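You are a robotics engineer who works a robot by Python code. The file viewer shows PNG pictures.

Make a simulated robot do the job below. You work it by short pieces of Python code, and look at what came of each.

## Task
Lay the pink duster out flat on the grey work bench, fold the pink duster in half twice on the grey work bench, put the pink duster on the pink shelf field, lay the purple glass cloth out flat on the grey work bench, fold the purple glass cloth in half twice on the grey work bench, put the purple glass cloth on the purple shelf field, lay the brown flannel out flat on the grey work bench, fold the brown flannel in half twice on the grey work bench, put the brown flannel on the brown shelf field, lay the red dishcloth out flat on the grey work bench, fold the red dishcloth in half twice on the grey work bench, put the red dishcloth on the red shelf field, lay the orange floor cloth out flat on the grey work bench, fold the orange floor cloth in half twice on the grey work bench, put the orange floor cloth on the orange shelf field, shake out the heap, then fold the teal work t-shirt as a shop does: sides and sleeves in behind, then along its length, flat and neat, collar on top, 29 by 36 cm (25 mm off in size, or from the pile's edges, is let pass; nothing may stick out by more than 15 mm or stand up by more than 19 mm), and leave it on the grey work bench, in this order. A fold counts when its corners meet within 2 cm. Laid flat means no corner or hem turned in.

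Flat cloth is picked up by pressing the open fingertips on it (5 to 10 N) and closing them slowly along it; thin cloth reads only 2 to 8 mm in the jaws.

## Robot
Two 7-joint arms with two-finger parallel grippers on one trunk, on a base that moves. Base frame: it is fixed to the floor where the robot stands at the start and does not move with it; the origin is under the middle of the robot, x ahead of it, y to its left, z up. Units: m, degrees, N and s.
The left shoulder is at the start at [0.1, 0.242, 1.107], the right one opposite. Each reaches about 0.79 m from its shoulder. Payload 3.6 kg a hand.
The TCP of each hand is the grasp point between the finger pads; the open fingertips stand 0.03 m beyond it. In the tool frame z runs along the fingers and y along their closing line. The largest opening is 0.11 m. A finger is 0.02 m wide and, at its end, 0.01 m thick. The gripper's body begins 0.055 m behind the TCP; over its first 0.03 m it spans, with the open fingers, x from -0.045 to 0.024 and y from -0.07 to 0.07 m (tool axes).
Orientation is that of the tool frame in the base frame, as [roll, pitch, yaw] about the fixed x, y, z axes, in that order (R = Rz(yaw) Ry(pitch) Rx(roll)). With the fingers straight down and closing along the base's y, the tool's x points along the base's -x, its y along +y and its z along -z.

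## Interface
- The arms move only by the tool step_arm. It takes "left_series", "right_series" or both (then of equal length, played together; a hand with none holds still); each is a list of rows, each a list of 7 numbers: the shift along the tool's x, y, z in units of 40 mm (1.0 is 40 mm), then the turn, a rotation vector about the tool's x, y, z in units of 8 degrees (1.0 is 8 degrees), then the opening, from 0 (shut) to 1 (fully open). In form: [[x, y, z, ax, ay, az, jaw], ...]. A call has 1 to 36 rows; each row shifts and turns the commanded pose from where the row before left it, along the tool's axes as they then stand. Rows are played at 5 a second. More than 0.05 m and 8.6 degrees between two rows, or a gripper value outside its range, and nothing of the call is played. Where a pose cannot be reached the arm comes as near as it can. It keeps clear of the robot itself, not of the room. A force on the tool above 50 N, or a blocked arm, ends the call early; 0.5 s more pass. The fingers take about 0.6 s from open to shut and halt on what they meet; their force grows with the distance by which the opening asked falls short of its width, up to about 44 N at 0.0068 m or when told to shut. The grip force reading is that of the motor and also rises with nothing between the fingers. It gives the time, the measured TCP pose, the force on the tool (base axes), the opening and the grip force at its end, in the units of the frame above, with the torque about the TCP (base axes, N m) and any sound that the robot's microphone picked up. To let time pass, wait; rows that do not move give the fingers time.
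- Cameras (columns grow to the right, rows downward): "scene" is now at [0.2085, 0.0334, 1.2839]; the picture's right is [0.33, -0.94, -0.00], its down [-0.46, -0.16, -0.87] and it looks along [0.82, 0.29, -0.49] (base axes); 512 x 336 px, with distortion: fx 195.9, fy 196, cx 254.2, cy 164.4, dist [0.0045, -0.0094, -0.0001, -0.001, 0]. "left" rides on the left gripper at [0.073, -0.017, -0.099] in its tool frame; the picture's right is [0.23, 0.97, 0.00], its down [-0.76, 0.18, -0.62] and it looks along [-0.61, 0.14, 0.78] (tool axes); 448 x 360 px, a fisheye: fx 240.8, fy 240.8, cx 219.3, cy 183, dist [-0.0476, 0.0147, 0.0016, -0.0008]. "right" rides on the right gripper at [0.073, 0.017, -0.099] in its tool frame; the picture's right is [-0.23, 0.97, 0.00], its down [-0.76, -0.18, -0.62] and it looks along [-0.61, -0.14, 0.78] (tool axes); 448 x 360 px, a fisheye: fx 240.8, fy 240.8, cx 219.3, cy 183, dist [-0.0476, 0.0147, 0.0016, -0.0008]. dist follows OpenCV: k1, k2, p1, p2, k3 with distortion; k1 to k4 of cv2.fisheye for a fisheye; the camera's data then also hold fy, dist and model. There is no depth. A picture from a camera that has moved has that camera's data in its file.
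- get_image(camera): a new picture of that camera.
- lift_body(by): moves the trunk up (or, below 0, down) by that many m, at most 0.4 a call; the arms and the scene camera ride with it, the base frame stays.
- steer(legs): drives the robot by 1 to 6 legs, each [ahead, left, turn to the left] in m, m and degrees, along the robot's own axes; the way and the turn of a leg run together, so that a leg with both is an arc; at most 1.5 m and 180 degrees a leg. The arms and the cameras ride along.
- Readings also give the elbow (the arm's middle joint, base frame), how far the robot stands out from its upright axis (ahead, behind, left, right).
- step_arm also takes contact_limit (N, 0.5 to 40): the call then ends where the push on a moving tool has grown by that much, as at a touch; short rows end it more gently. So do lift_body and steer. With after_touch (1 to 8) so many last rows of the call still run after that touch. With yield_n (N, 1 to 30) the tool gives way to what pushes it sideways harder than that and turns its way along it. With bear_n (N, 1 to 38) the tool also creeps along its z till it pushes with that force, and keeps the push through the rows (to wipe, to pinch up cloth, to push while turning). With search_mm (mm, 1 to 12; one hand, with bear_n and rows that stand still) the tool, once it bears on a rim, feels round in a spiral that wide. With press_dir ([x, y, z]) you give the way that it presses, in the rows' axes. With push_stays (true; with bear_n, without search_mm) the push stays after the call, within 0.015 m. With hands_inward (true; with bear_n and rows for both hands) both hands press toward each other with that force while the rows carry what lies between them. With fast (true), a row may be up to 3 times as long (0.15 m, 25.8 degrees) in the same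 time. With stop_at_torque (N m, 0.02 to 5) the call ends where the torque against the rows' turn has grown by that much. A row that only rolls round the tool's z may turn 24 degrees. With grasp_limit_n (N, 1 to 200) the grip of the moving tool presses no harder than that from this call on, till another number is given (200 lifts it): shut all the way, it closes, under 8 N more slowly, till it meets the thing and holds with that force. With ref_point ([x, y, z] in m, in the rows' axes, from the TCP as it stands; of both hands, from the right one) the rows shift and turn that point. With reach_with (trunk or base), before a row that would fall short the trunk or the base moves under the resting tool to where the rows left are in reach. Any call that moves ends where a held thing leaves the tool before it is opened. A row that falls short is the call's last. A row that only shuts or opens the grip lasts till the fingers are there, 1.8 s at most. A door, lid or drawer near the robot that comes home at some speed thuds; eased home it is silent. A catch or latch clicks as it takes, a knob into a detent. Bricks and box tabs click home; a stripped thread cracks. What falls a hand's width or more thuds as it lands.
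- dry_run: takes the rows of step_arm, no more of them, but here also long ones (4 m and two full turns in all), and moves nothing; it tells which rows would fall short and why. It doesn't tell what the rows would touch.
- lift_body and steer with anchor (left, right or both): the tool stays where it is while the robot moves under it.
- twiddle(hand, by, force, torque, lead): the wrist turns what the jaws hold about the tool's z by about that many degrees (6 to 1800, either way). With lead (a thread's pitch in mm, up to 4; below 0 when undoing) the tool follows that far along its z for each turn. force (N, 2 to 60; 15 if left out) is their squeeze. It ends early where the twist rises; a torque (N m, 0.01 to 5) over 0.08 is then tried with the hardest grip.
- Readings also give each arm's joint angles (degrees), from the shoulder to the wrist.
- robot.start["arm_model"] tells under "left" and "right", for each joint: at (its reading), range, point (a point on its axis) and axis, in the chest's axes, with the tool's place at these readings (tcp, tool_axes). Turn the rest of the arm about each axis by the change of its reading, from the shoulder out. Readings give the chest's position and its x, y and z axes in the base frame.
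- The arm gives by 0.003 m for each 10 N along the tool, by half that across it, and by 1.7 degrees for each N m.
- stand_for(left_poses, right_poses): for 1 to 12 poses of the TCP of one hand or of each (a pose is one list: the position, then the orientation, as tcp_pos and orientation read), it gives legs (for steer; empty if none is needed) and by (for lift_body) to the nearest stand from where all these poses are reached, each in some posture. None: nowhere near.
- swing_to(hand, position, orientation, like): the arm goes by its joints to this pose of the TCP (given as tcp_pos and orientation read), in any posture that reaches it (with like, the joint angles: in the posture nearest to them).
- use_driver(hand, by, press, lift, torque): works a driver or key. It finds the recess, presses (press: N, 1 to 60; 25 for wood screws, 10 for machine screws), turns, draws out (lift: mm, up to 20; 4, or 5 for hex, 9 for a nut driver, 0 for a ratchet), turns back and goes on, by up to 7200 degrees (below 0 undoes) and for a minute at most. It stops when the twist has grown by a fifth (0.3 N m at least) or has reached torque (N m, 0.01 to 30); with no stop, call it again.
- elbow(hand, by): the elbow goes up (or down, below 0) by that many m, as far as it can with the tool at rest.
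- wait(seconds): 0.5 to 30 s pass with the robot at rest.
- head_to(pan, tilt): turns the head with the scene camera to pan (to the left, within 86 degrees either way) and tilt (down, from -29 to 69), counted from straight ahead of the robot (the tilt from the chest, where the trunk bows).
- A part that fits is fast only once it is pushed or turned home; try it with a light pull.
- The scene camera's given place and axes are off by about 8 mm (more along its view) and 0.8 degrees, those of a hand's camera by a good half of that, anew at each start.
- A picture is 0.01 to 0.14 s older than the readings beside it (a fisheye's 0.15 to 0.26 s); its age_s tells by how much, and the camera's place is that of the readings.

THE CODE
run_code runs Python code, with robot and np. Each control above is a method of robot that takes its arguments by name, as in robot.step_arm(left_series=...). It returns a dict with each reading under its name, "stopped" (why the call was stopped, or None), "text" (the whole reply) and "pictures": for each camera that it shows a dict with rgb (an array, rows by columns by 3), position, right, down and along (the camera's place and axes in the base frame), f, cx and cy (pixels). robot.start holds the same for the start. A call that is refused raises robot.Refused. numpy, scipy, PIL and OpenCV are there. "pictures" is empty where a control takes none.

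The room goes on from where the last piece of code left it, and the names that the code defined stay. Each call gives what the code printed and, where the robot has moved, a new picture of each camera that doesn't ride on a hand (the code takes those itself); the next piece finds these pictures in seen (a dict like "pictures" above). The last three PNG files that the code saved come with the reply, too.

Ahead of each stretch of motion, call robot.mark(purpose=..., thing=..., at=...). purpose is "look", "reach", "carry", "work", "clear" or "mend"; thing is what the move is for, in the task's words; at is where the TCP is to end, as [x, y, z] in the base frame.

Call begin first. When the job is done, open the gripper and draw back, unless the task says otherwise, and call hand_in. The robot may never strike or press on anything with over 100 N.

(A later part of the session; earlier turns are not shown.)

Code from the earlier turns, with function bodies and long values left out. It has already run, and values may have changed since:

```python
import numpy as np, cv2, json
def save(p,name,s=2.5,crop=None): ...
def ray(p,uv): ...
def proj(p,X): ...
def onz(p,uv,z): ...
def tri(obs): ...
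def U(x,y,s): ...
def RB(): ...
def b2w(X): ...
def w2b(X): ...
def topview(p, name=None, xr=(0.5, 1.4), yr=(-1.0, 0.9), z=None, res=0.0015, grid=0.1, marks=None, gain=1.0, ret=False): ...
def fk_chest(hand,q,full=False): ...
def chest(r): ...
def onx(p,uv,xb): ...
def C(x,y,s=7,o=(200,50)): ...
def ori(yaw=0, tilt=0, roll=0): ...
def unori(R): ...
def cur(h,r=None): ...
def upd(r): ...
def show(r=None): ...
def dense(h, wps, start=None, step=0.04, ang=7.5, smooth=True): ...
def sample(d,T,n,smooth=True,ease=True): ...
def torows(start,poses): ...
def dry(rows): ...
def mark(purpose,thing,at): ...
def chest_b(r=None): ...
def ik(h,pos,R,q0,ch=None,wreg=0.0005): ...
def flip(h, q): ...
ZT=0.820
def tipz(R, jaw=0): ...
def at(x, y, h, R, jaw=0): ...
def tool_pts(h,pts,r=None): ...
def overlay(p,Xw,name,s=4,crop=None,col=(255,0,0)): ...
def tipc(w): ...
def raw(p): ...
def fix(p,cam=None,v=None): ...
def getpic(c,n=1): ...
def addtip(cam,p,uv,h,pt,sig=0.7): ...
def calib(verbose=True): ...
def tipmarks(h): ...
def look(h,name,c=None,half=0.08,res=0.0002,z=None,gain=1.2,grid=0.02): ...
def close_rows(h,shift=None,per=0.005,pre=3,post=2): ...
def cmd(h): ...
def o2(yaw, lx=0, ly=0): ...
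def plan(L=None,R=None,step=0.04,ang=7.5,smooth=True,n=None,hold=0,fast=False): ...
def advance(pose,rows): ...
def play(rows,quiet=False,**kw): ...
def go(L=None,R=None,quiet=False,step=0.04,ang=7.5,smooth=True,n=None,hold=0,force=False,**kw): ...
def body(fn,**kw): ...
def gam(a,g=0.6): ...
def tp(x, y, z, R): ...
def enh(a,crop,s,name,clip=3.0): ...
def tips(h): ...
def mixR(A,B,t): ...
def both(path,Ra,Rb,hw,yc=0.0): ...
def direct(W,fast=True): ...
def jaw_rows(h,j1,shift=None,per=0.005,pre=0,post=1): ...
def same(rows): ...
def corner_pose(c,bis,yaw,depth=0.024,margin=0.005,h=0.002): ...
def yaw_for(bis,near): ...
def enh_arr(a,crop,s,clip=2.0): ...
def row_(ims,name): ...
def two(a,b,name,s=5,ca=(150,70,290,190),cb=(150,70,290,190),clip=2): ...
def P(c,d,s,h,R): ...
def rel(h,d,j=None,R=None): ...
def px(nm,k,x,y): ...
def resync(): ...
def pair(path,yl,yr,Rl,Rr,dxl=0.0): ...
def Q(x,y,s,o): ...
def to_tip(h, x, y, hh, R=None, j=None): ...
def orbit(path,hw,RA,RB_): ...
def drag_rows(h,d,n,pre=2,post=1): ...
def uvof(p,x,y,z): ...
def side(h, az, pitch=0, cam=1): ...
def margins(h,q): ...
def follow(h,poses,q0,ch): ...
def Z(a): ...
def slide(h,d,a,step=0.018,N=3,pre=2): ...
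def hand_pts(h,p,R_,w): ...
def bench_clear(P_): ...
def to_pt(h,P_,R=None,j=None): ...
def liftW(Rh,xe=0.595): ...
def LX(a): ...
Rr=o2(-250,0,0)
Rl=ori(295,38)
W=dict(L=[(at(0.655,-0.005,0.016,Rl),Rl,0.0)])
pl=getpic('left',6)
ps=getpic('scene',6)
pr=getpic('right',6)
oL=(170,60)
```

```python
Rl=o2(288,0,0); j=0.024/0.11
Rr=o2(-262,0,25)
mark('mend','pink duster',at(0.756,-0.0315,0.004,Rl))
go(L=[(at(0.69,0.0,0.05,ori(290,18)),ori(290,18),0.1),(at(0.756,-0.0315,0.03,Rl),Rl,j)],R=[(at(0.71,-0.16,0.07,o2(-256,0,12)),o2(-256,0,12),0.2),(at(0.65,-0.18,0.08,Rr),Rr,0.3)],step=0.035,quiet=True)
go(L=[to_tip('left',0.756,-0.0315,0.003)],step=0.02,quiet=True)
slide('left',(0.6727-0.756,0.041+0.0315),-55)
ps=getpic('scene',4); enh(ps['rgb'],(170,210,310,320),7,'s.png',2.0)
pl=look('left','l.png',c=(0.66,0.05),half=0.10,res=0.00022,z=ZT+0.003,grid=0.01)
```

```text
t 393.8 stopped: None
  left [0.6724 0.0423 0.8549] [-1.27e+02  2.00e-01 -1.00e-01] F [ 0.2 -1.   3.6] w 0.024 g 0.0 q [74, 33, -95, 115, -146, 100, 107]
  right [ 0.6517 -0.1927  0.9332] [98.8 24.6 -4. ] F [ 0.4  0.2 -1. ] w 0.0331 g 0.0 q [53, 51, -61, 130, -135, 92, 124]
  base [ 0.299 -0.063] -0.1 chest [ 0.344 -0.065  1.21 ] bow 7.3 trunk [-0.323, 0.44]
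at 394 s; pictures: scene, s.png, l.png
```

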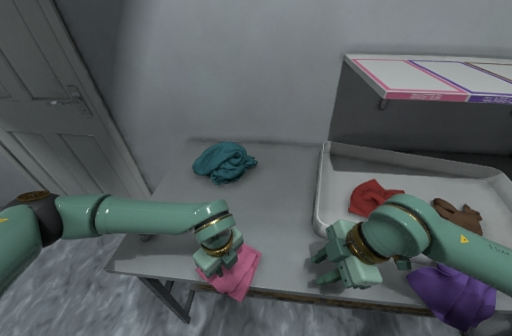

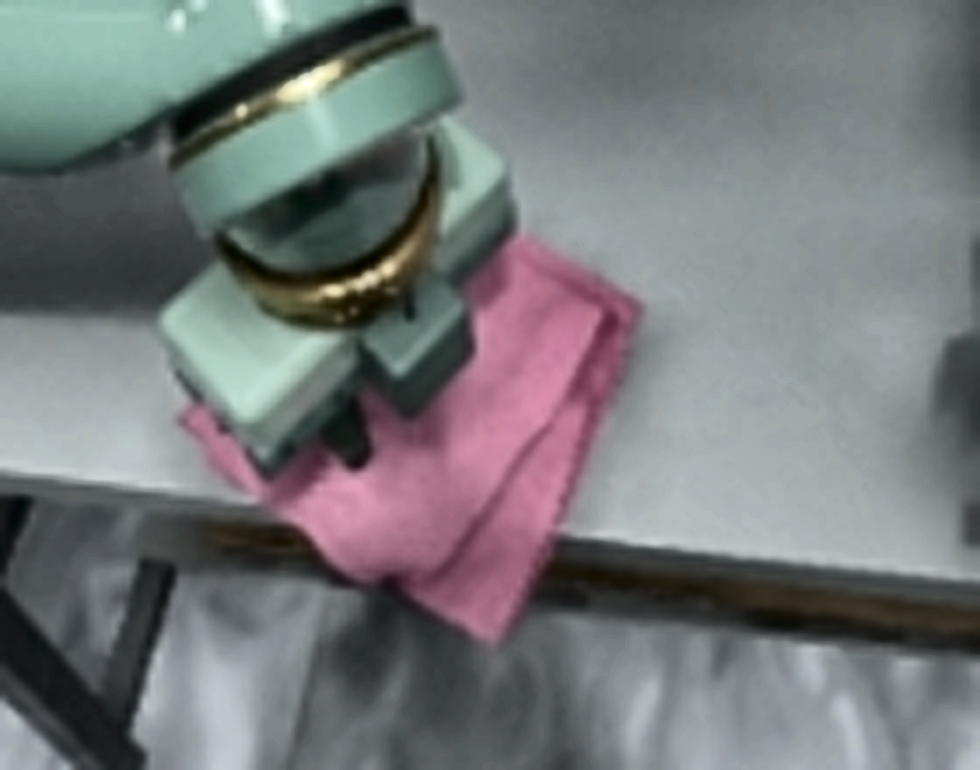

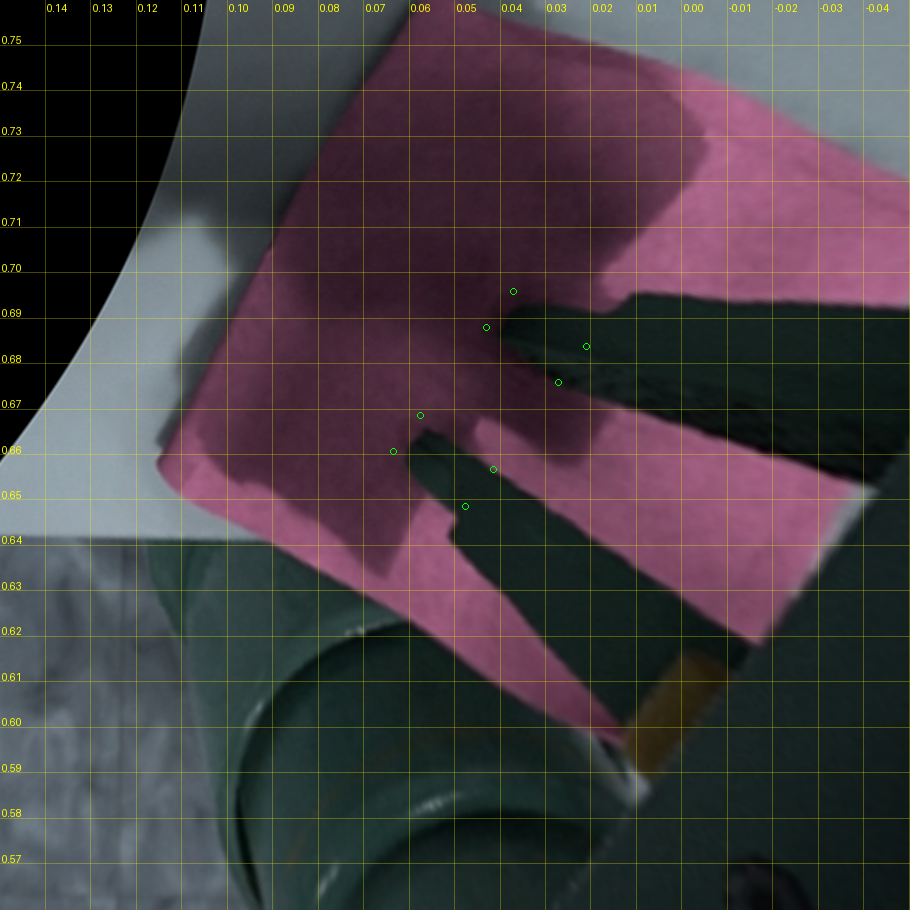

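```python
Rl=o2(285,0,-3); Rs=side('right',68,22,-1); j=0.055/0.11
pre=np.array([0.575,-0.035,0.815])
mid=mixR(cur('right')[1],Rs,0.6)
mark('mend','pink duster',tp(0.62,0.04,0.818,Rs))
W=dict(L=[rel('left',[0,0.003,0.025]),(at(0.65,0.09,0.03,o2(265)),o2(265),0.05),(at(0.64,0.10,0.028,Rl),Rl,0.0)],
       R=[(np.array([0.61,-0.12,0.93]),mid,j),(tp(*(pre+[0.003,-0.005,0.04]),Rs),Rs,j),(tp(*pre,Rs),Rs,j)])
go(**W,hold=1)
ps=getpic('scene',4); enh(ps['rgb'],(170,210,310,320),7,'s.png',2.0)
pl=look('left','l.png',c=(0.65,0.08),half=0.06,res=0.00015,z=ZT+0.003,grid=0.01)
pr=getpic('right',4); enh(pr['rgb'],(100,0,360,230),4,'r.png',2)
```

```text
DRY: right hand would fall short: row 7, 8, 9 (row 7: joint 4, 5 at its end (1 is at the shoulder); short by 0.004 m and 2.0 degrees; another posture of the arm reaches the last pose; with reach_with the robot looks for a place from which the rows are in reach)
Traceback (most recent call last):
  File "code147", line 8, in <module>
    go(**W,hold=1)
    ~~^^^^^^^^^^^^
  File "code26", line 46, in go
    if not force: raise RuntimeError('not in reach')
                  ^^^^^^^^^^^^^^^^^^^^^^^^^^^^^^^^^^
RuntimeError: not in reach
at 394 s; pictures: scene
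```

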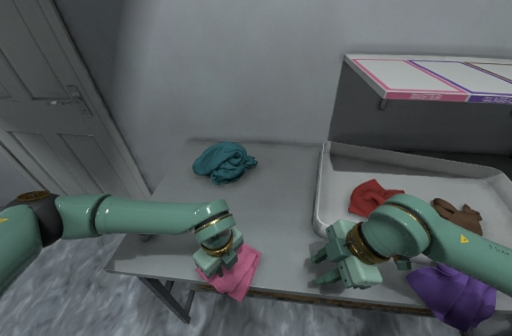

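```python
Lw=W['L']
for az,pt,pre in((68,22,[0.565,0.0,0.815]),(72,22,[0.565,0.0,0.815]),(76,24,[0.565,0.0,0.815]),(76,24,[0.57,0.02,0.815])):
    Rs=side('right',az,pt,-1); pre=np.array(pre); mid=mixR(cur('right')[1],Rs,0.6)
    Rw=[(np.array([0.60,-0.11,0.93]),mid,j),(tp(*(pre+[0.003,-0.005,0.04]),Rs),Rs,j),(tp(*pre,Rs),Rs,j)]
    t=dry(plan(L=Lw,R=Rw)); print(az,pt,pre,t[:150])
    if 'every row' in t: break
go(L=Lw,R=Rw,hold=1)
ps=getpic('scene',4); enh(ps['rgb'],(170,210,310,320),7,'s.png',2.0)
pl=look('left','l.png',c=(0.65,0.08),half=0.06,res=0.00015,z=ZT+0.003,grid=0.01)
pr=getpic('right',4); enh(pr['rgb'],(100,0,360,230),4,'r.png',2)
```

```text
68 22 [0.565 0.    0.815] right hand would fall short: row 7, 8, 9, 10, 11, 12, 13, 14 (row 7: joint 4, 5 at its end (1 is at the shoulder); short by 0.022 m and 8.0 degrees; a
72 22 [0.565 0.    0.815] right hand would fall short: row 8, 9, 10 (row 8: joint 4, 5 at its end (1 is at the shoulder); short by 0.03 m and 8.0 degrees; another posture of th
76 24 [0.565 0.    0.815] every row is in reach
t 397.6 stopped: None
  left [0.6393 0.1002 0.8787] [-74.6   2.6  -0.5] F [0.5 0.1 0.2] w 0.0001 g 33.9 q [63, 48, -82, 128, -152, 106, 150]
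  right [ 0.5594 -0.0279  0.8277] [ 1.664e+02 -1.000e-01 -6.590e+01] F [-0.1 -0.3 -1.2] w 0.055 g 0.1 q [14, 34, -66, 119, -151, 28, 64]
  base [ 0.299 -0.063] -0.1 chest [ 0.344 -0.063  1.208] bow 7.4 trunk [-0.323, 0.44]
at 398 s; pictures: scene, s.png, l.png, r.png
```

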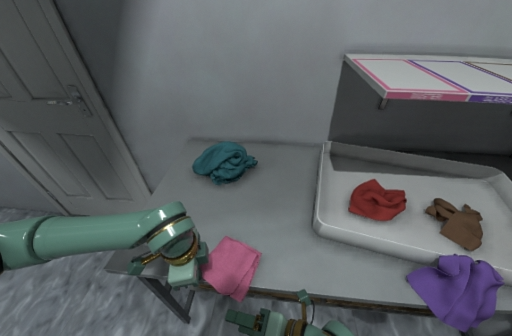

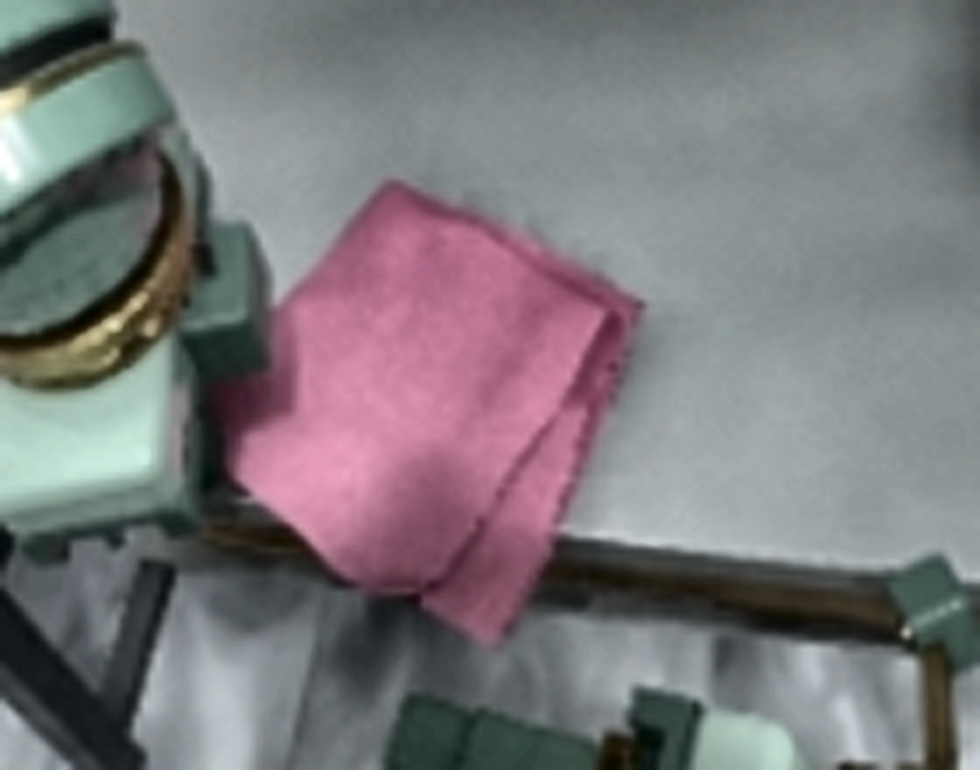

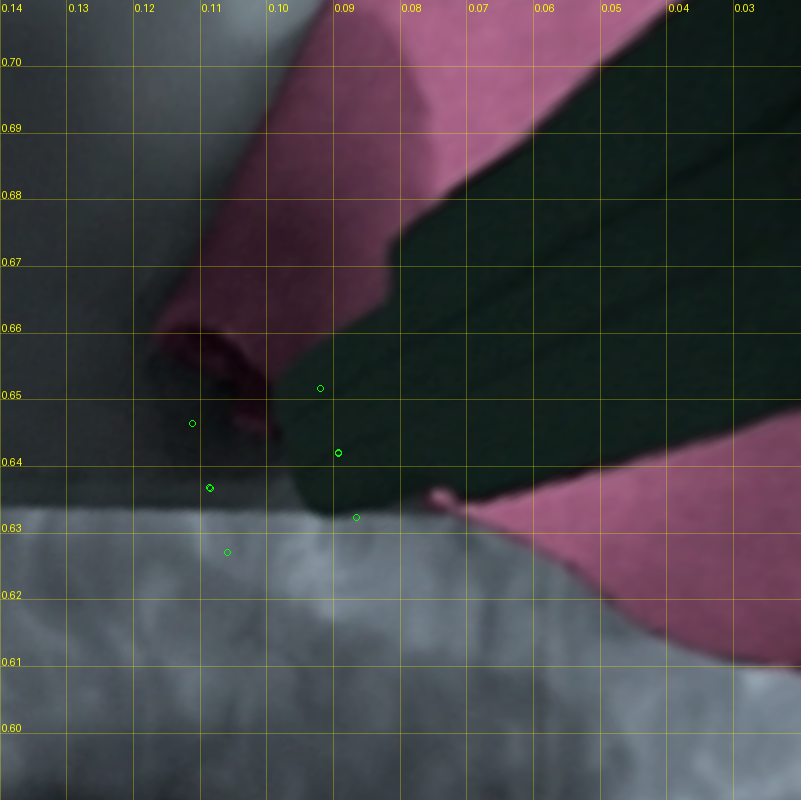

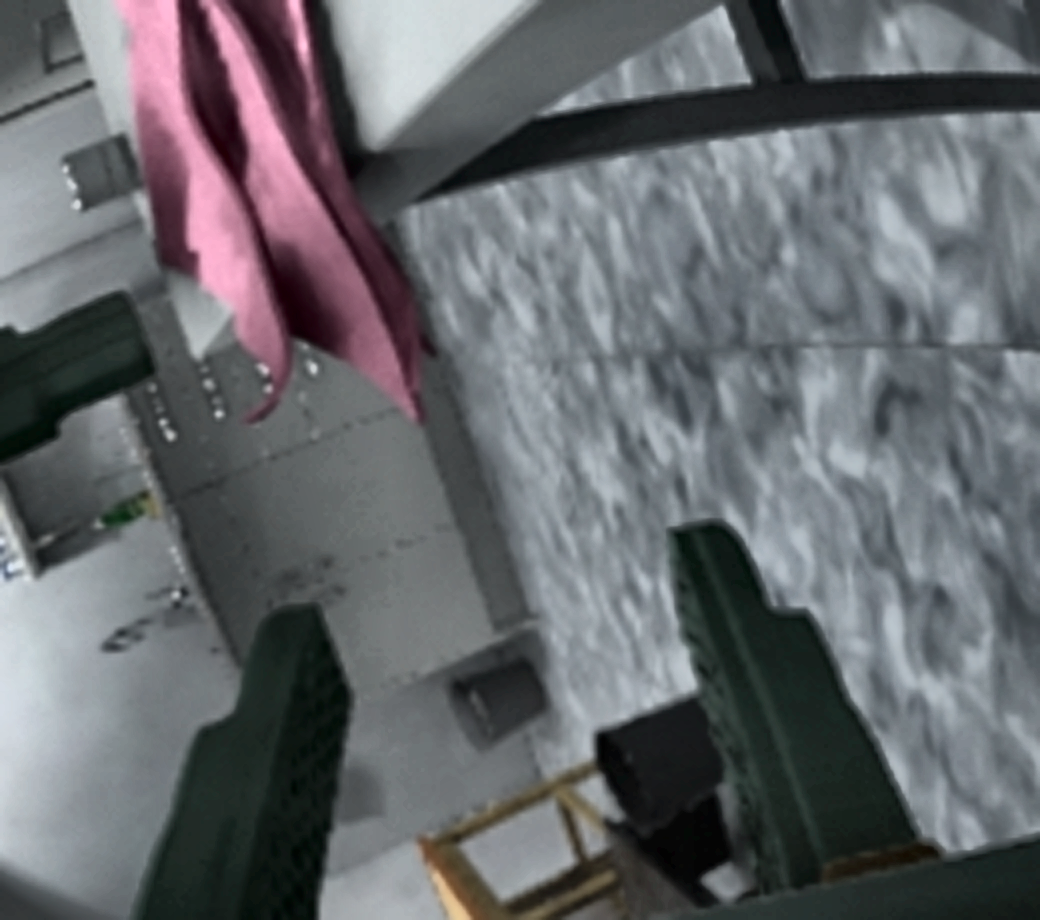

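```python
X,e=tri([(ps,Q(495,643,7,(170,210))),(pr,Q(420,420,4,(100,0)))]); print('B',w2b(X).round(4),e)
X,e=tri([(ps,Q(405,595,7,(170,210))),(pr,Q(250,418,4,(100,0)))]); print('A',w2b(X).round(4),e)
Rl=o2(248,0,0); Rs=side('right',74,23,-1); j=0.08/0.11
G=np.array([0.619,0.047,0.814])
print(bench_clear(hand_pts('right',tp(*G,Rs),Rs,0.0)),bench_clear(hand_pts('right',tp(*(G+[0,0,-0.006]),Rs),Rs,0.08)))
go(L=[to_tip('left',0.643,0.108,0.02,Rl),to_tip('left',0.644,0.1097,0.003,Rl)],R=[to_pt('right',[0.585,0.035,0.808],Rs,j),to_pt('right',G+[-0.001,0,-0.005],Rs,j)],step=0.02,hold=1)
play({'left':[[0,0,0,0,0,0,0]]*3},bear_n=6,push_stays=True)
pl=look('left','l.png',c=(0.65,0.08),half=0.06,res=0.00015,z=ZT+0.003,grid=0.01)
pr=getpic('right',4); enh(pr['rgb'],(100,0,360,230),4,'r.png',2)
```

```text
B [ 0.6011 -0.0095  0.8193] [0.12843016162283738, 0.4513710784893856]
A [0.6083 0.0211 0.8377] [0.28516353607804185, 0.8262208354083723]
(0.0052, 19) (-0.0008, 19)
t 399.5 stopped: None
  left [0.6438 0.1098 0.852 ] [-1.116e+02 -1.000e-01 -2.000e-01] F [-0.8  0.5  3.5] w 0.0001 g 34.0 q [69, 47, -93, 125, -150, 99, 118]
  right [0.6094 0.0214 0.8214] [ 1.644e+02 -1.000e-01 -6.730e+01] F [ 0.3 -0.1  0. ] w 0.0799 g 0.0 q [19, 24, -66, 107, -148, 28, 63]
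  base [ 0.299 -0.063] -0.1 chest [ 0.344 -0.064  1.209] bow 7.4 trunk [-0.323, 0.44]
t 400.2 stopped: None
  left [0.6439 0.1098 0.8518] [-1.116e+02 -1.000e-01 -1.000e-01] F [-1.2  1.1  4.7] w 0.0001 g 33.7 q [69, 47, -93, 125, -150, 99, 118]
  right [0.6086 0.0217 0.8201] [164.4  -0.2 -67.3] F [-0.6  0.7 -0.1] w 0.0799 g 0.1 q [19, 24, -65, 108, -149, 29, 63]
  base [ 0.299 -0.063] -0.1 chest [ 0.343 -0.063  1.209] bow 7.4 trunk [-0.323, 0.44]
at 400 s; pictures: scene, l.png, r.png
```

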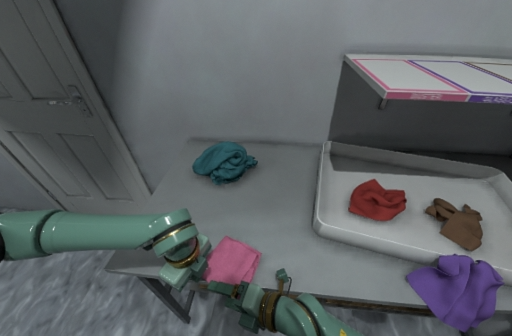

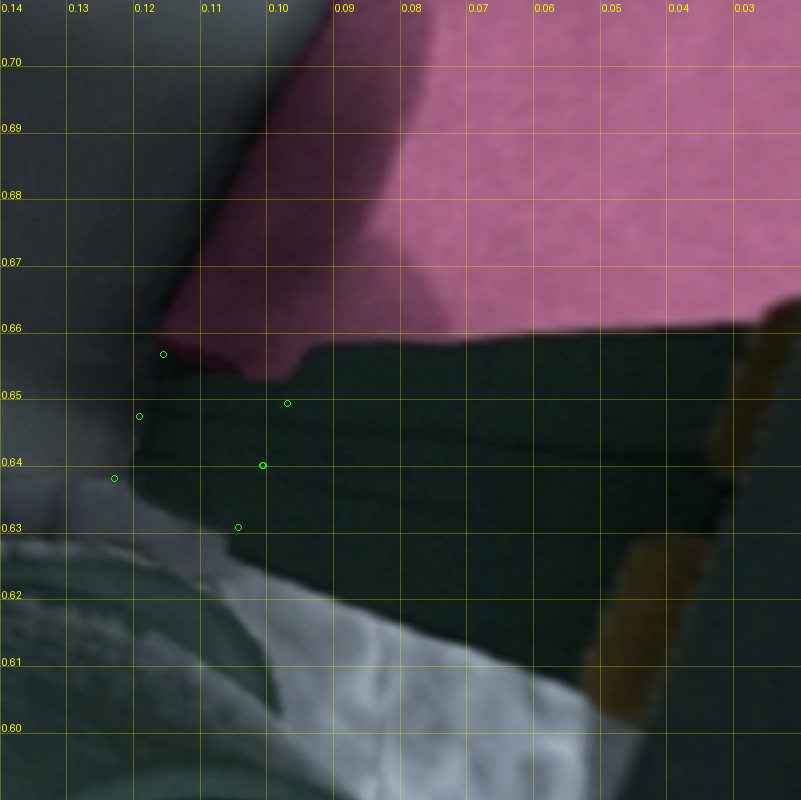

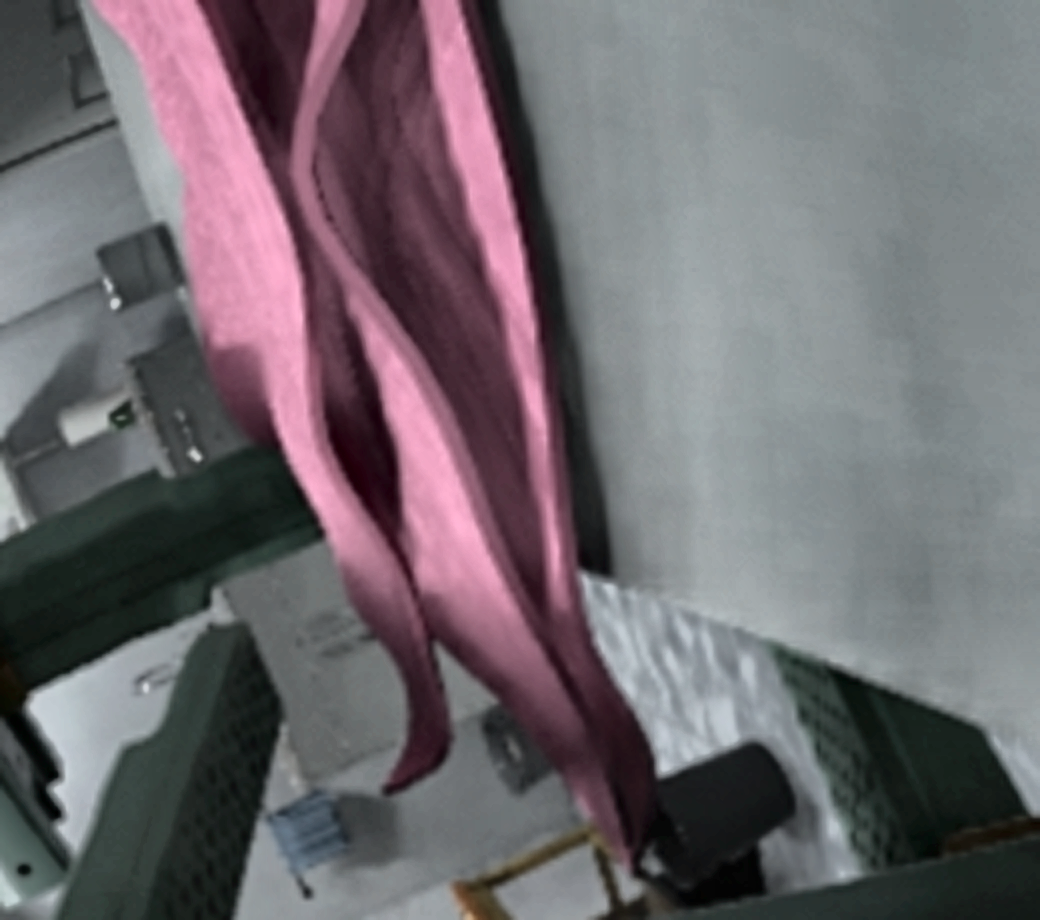

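```python
play({'right':close_rows('right',shift=(0,0,0.009),pre=0,post=3,per=0.016)},grasp_limit_n=3)
pr=getpic('right',3); a=enh_arr(pr['rgb'],(100,0,360,230),3,2)
go(R=[rel('right',[-0.38*0.021,-0.925*0.021,0],0.0)],step=0.005,hold=1)
pr=getpic('right',3); b=enh_arr(pr['rgb'],(100,0,360,230),3,2); row_([a,b],'r.png')
ps=getpic('scene',4); enh(ps['rgb'],(170,210,310,320),7,'s.png',2.0)
pl=look('left','l.png',c=(0.67,0.06),half=0.08,res=0.0002,z=ZT+0.003,grid=0.01)
```

```text
t 402.3 stopped: None
  left [0.6439 0.1098 0.8517] [-1.116e+02 -1.000e-01 -1.000e-01] F [-0.5  1.5  7.5] w 0.0001 g 34.4 q [69, 47, -92, 125, -150, 99, 118]
  right [0.6099 0.0226 0.8292] [164.5  -0.  -67. ] F [-0.7  0.3  0.5] w 0.0522 g 0.1 q [19, 24, -64, 109, -150, 31, 63]
  base [ 0.299 -0.063] -0.1 chest [ 0.343 -0.063  1.209] bow 7.4 trunk [-0.323, 0.44]
t 405.2 stopped: None
  left [0.6439 0.1098 0.8517] [-1.116e+02 -0.000e+00 -1.000e-01] F [-1.6  0.6  6.9] w 0.0001 g 34.1 q [69, 47, -92, 125, -150, 99, 118]
  right [0.6029 0.0028 0.829 ] [ 1.643e+02 -1.000e-01 -6.720e+01] F [-1.1  0.4  1. ] w 0.0052 g 5.0 q [18, 27, -64, 112, -148, 30, 62]
  base [ 0.299 -0.063] -0.1 chest [ 0.343 -0.063  1.209] bow 7.4 trunk [-0.323, 0.44]
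at 405 s; pictures: scene, r.png, s.png, l.png
```

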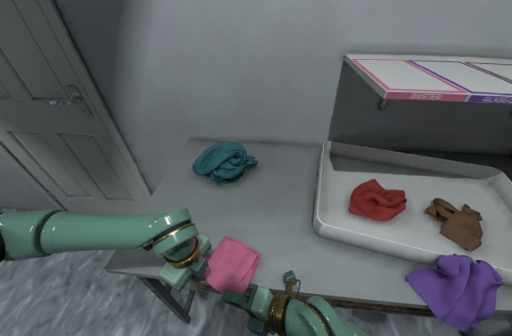

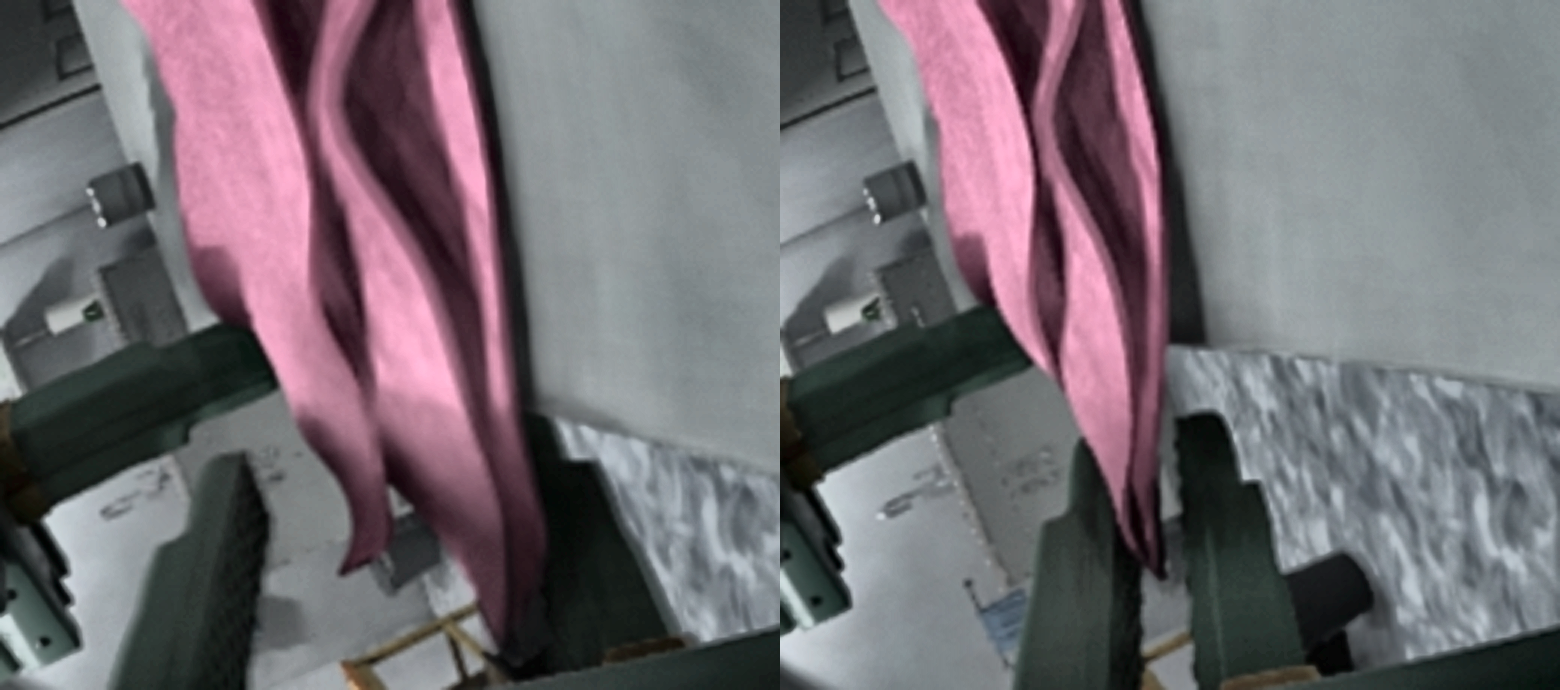

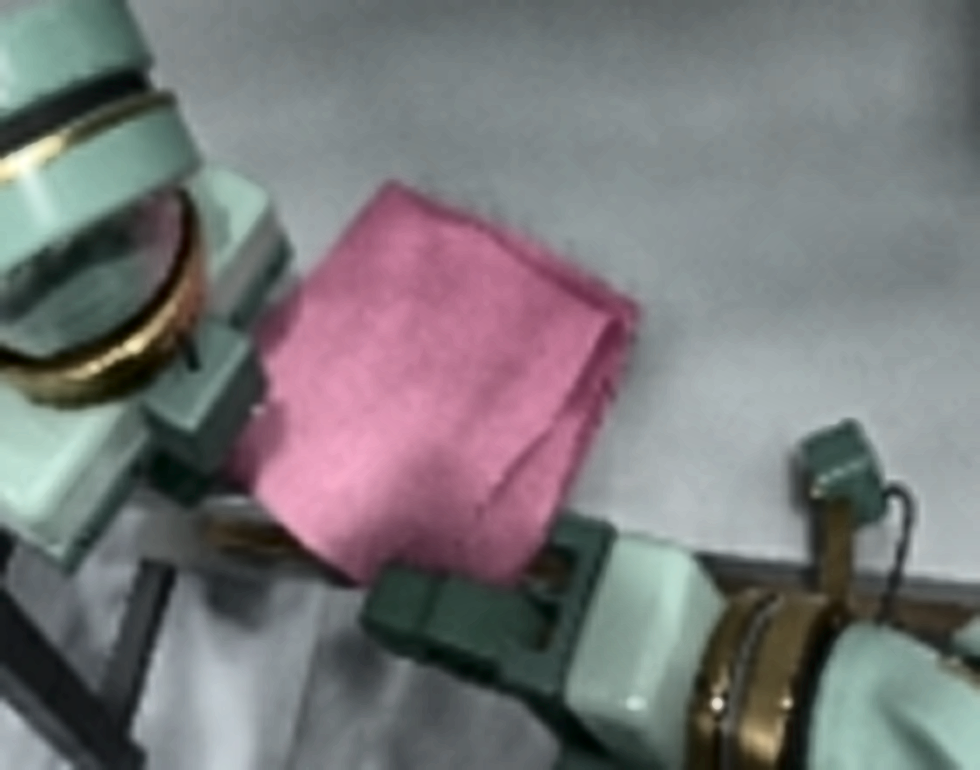

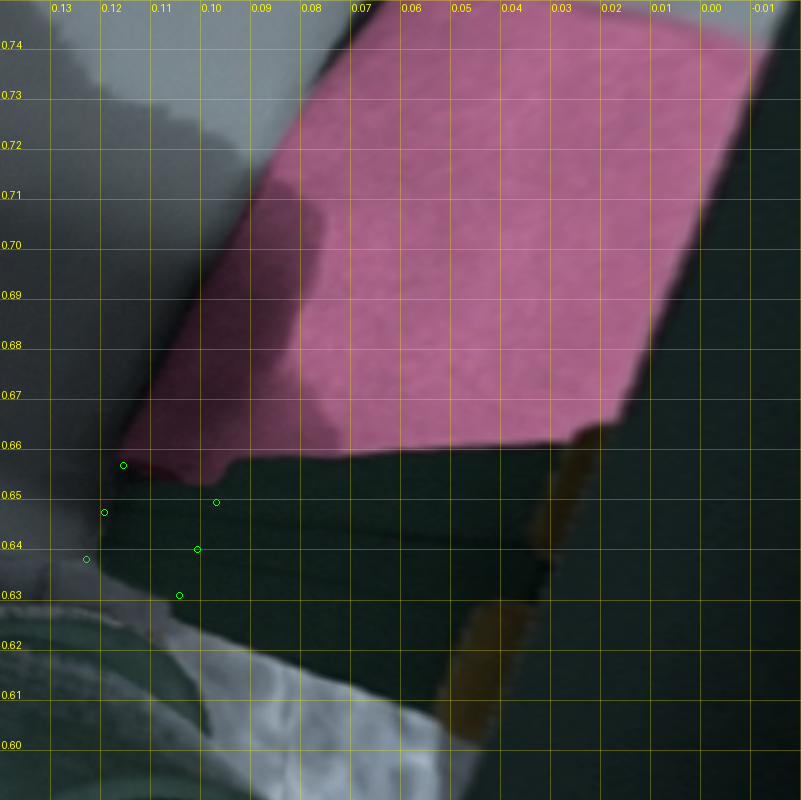

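```python
body('wait',seconds=0.6); show()
pr=getpic('right',3); a=enh_arr(pr['rgb'],(100,0,360,230),3,2)
go(R=[rel('right',[-0.38*0.012,-0.925*0.012,0],0.0)],step=0.004,hold=2)
pr=getpic('right',3); b=enh_arr(pr['rgb'],(100,0,360,230),3,2); row_([a,b],'r.png')
ps=getpic('scene',4); enh(ps['rgb'],(170,210,310,320),7,'s.png',2.0)
pl=look('left','l.png',c=(0.67,0.06),half=0.08,res=0.0002,z=ZT+0.003,grid=0.01)
```

```text
t 405.9 stopped: None
  left [0.6439 0.1098 0.8517] [-1.116e+02 -0.000e+00 -1.000e-01] F [-0.9  0.5  7.4] w 0.0001 g 34.3 q [69, 47, -92, 125, -150, 99, 118]
  right [0.6028 0.0029 0.829 ] [164.3  -0.2 -67.2] F [-0.2  0.7  1. ] w 0.0052 g 4.3 q [18, 27, -64, 112, -148, 30, 62]
  base [ 0.299 -0.063] -0.1 chest [ 0.343 -0.063  1.209] bow 7.3 trunk [-0.323, 0.44]
t 407.6 stopped: None
  left [0.6426 0.1095 0.8491] [-1.115e+02 -1.000e-01 -2.000e-01] F [-0.1  1.1  6.6] w 0.0001 g 34.0 q [69, 47, -93, 124, -150, 99, 118]
  right [ 0.5977 -0.0101  0.8305] [ 1.643e+02 -1.000e-01 -6.720e+01] F [ 0.3  0.4 -0.3] w 0.0051 g 4.0 q [17, 29, -64, 114, -147, 29, 62]
  base [ 0.299 -0.063] -0.1 chest [ 0.343 -0.063  1.209] bow 7.4 trunk [-0.323, 0.44]
at 408 s; pictures: scene, r.png, s.png, l.png
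```

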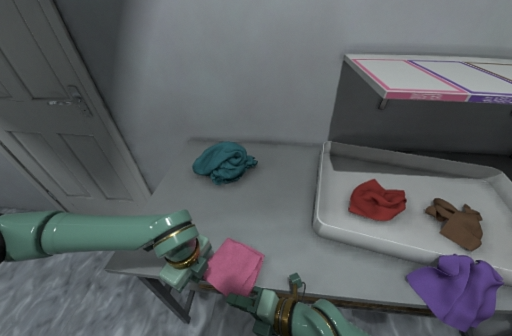

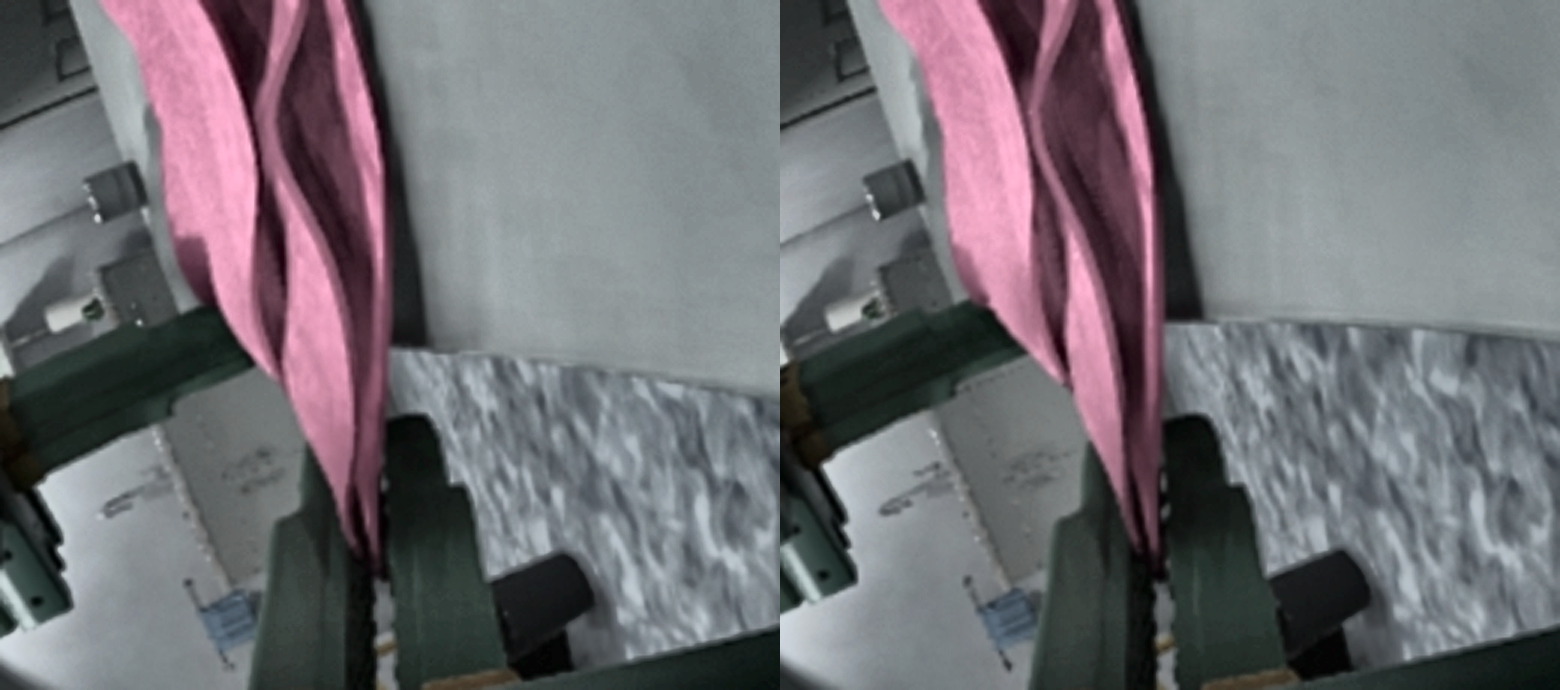

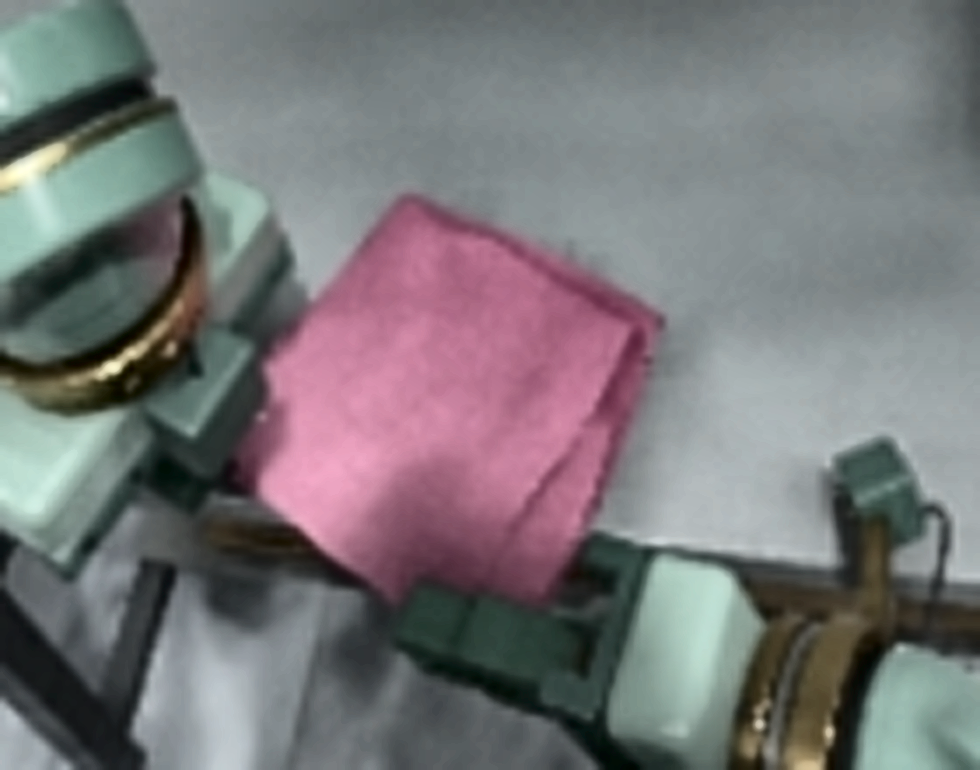

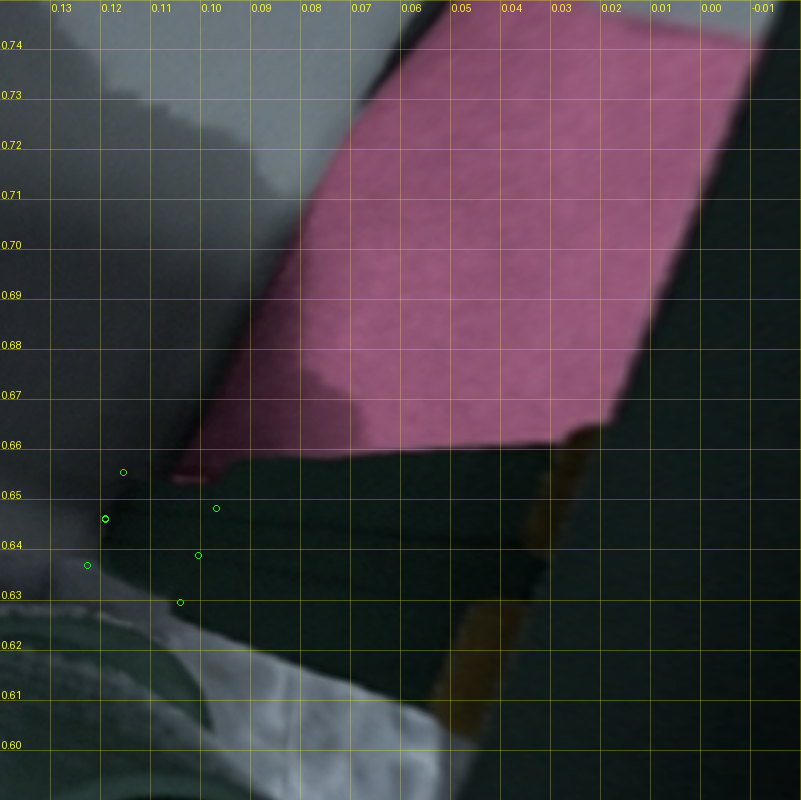

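```python
Rl=o2(290,0,-5)
go(L=[rel('left',[0,0.003,0.015]),(at(0.635,0.125,0.025,Rl),Rl,0.0)],R=[rel('right',[0.004,0.004,0]),rel('right',[0.014,0.012,0])],step=0.02,hold=2)
ps=getpic('scene',4); enh(ps['rgb'],(170,210,310,320),7,'s.png',2.0)
pl=getpic('left',6); topview(pl,'l.png',xr=(0.60,0.70),yr=(0.03,0.14),res=0.00012,grid=0.01,gain=2.0,z=ZT+0.002,marks=tipmarks('left'))
enh(pl['rgb'],(170,100,330,230),7,'l2.png',3)
```

```text
t 409.7 stopped: None
  left [0.636  0.1267 0.8756] [-70.    4.5  -1.3] F [ 0.   0.4 -0.9] w 0.0001 g 33.9 q [60, 54, -79, 130, -150, 101, 153]
  right [0.6111 0.0036 0.8293] [ 1.644e+02 -1.000e-01 -6.710e+01] F [-1.8 -0.4  0. ] w 0.0051 g 4.4 q [19, 27, -64, 111, -146, 30, 61]
  base [ 0.299 -0.063] -0.1 chest [ 0.344 -0.064  1.208] bow 7.4 trunk [-0.323, 0.44]
at 410 s; pictures: scene, s.png, l.png, l2.png
```

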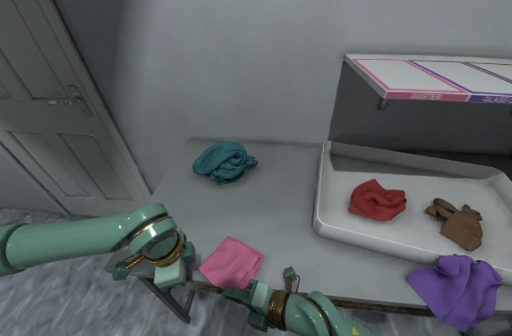

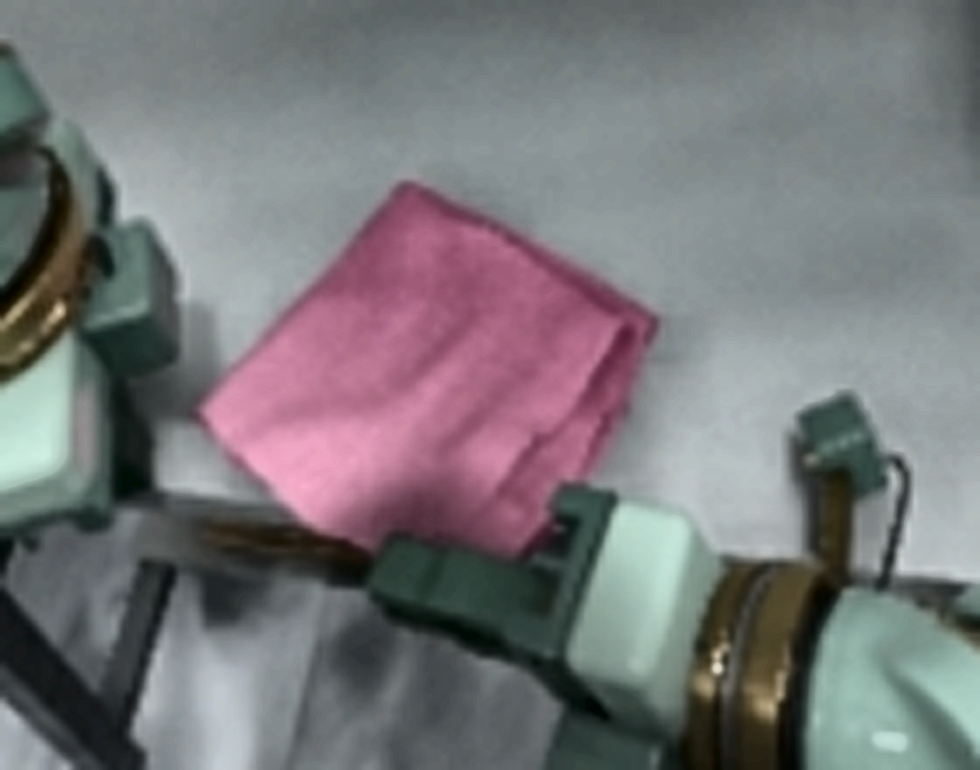

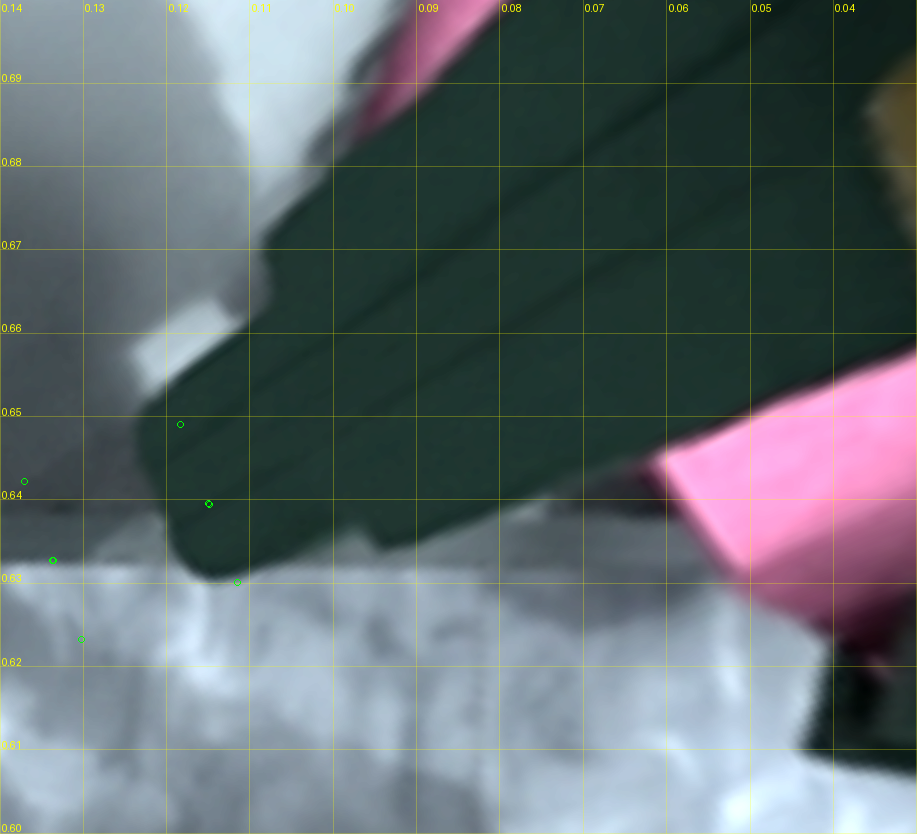

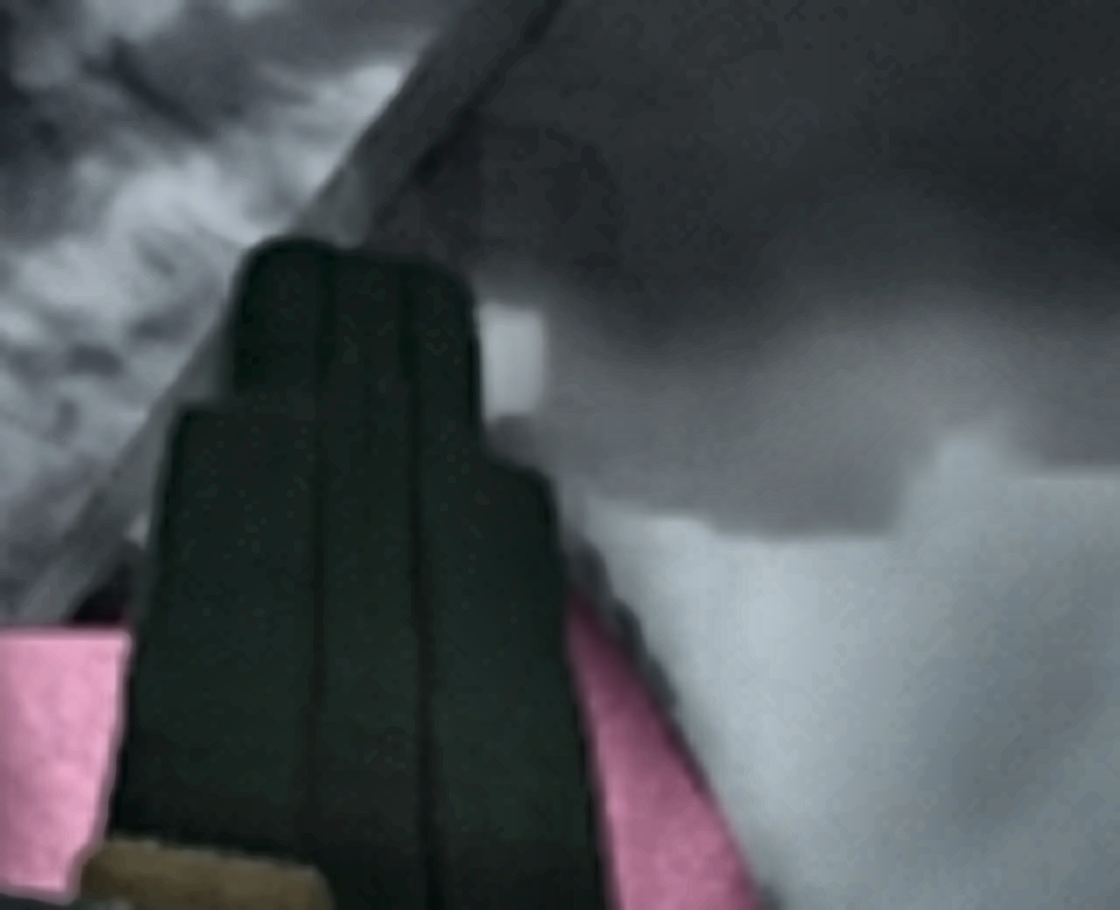

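```python
Rl=o2(296,3,-5)
go(L=[(at(0.625,0.105,0.03,Rl),Rl,0.5)],step=0.02,hold=3)
pl=getpic('left',6); topview(pl,'l.png',xr=(0.60,0.70),yr=(0.03,0.14),res=0.00012,grid=0.01,gain=2.0,z=ZT+0.002,marks=tipmarks('left'))
enh(pl['rgb'],(170,100,330,230),7,'l2.png',3)
```

```text
t 410.8 stopped: None
  left [0.6239 0.1091 0.8802] [-64.4   6.2   0.5] F [-0.2 -0.1 -0.2] w 0.055 g 0.0 q [58, 52, -78, 134, -156, 104, 162]
  right [0.6111 0.0036 0.8293] [ 1.644e+02 -1.000e-01 -6.710e+01] F [-2.1 -0.   1.2] w 0.0051 g 3.4 q [19, 27, -64, 111, -146, 30, 61]
  base [ 0.299 -0.063] -0.1 chest [ 0.344 -0.063  1.208] bow 7.4 trunk [-0.323, 0.44]
at 411 s; pictures: scene, l.png, l2.png
```

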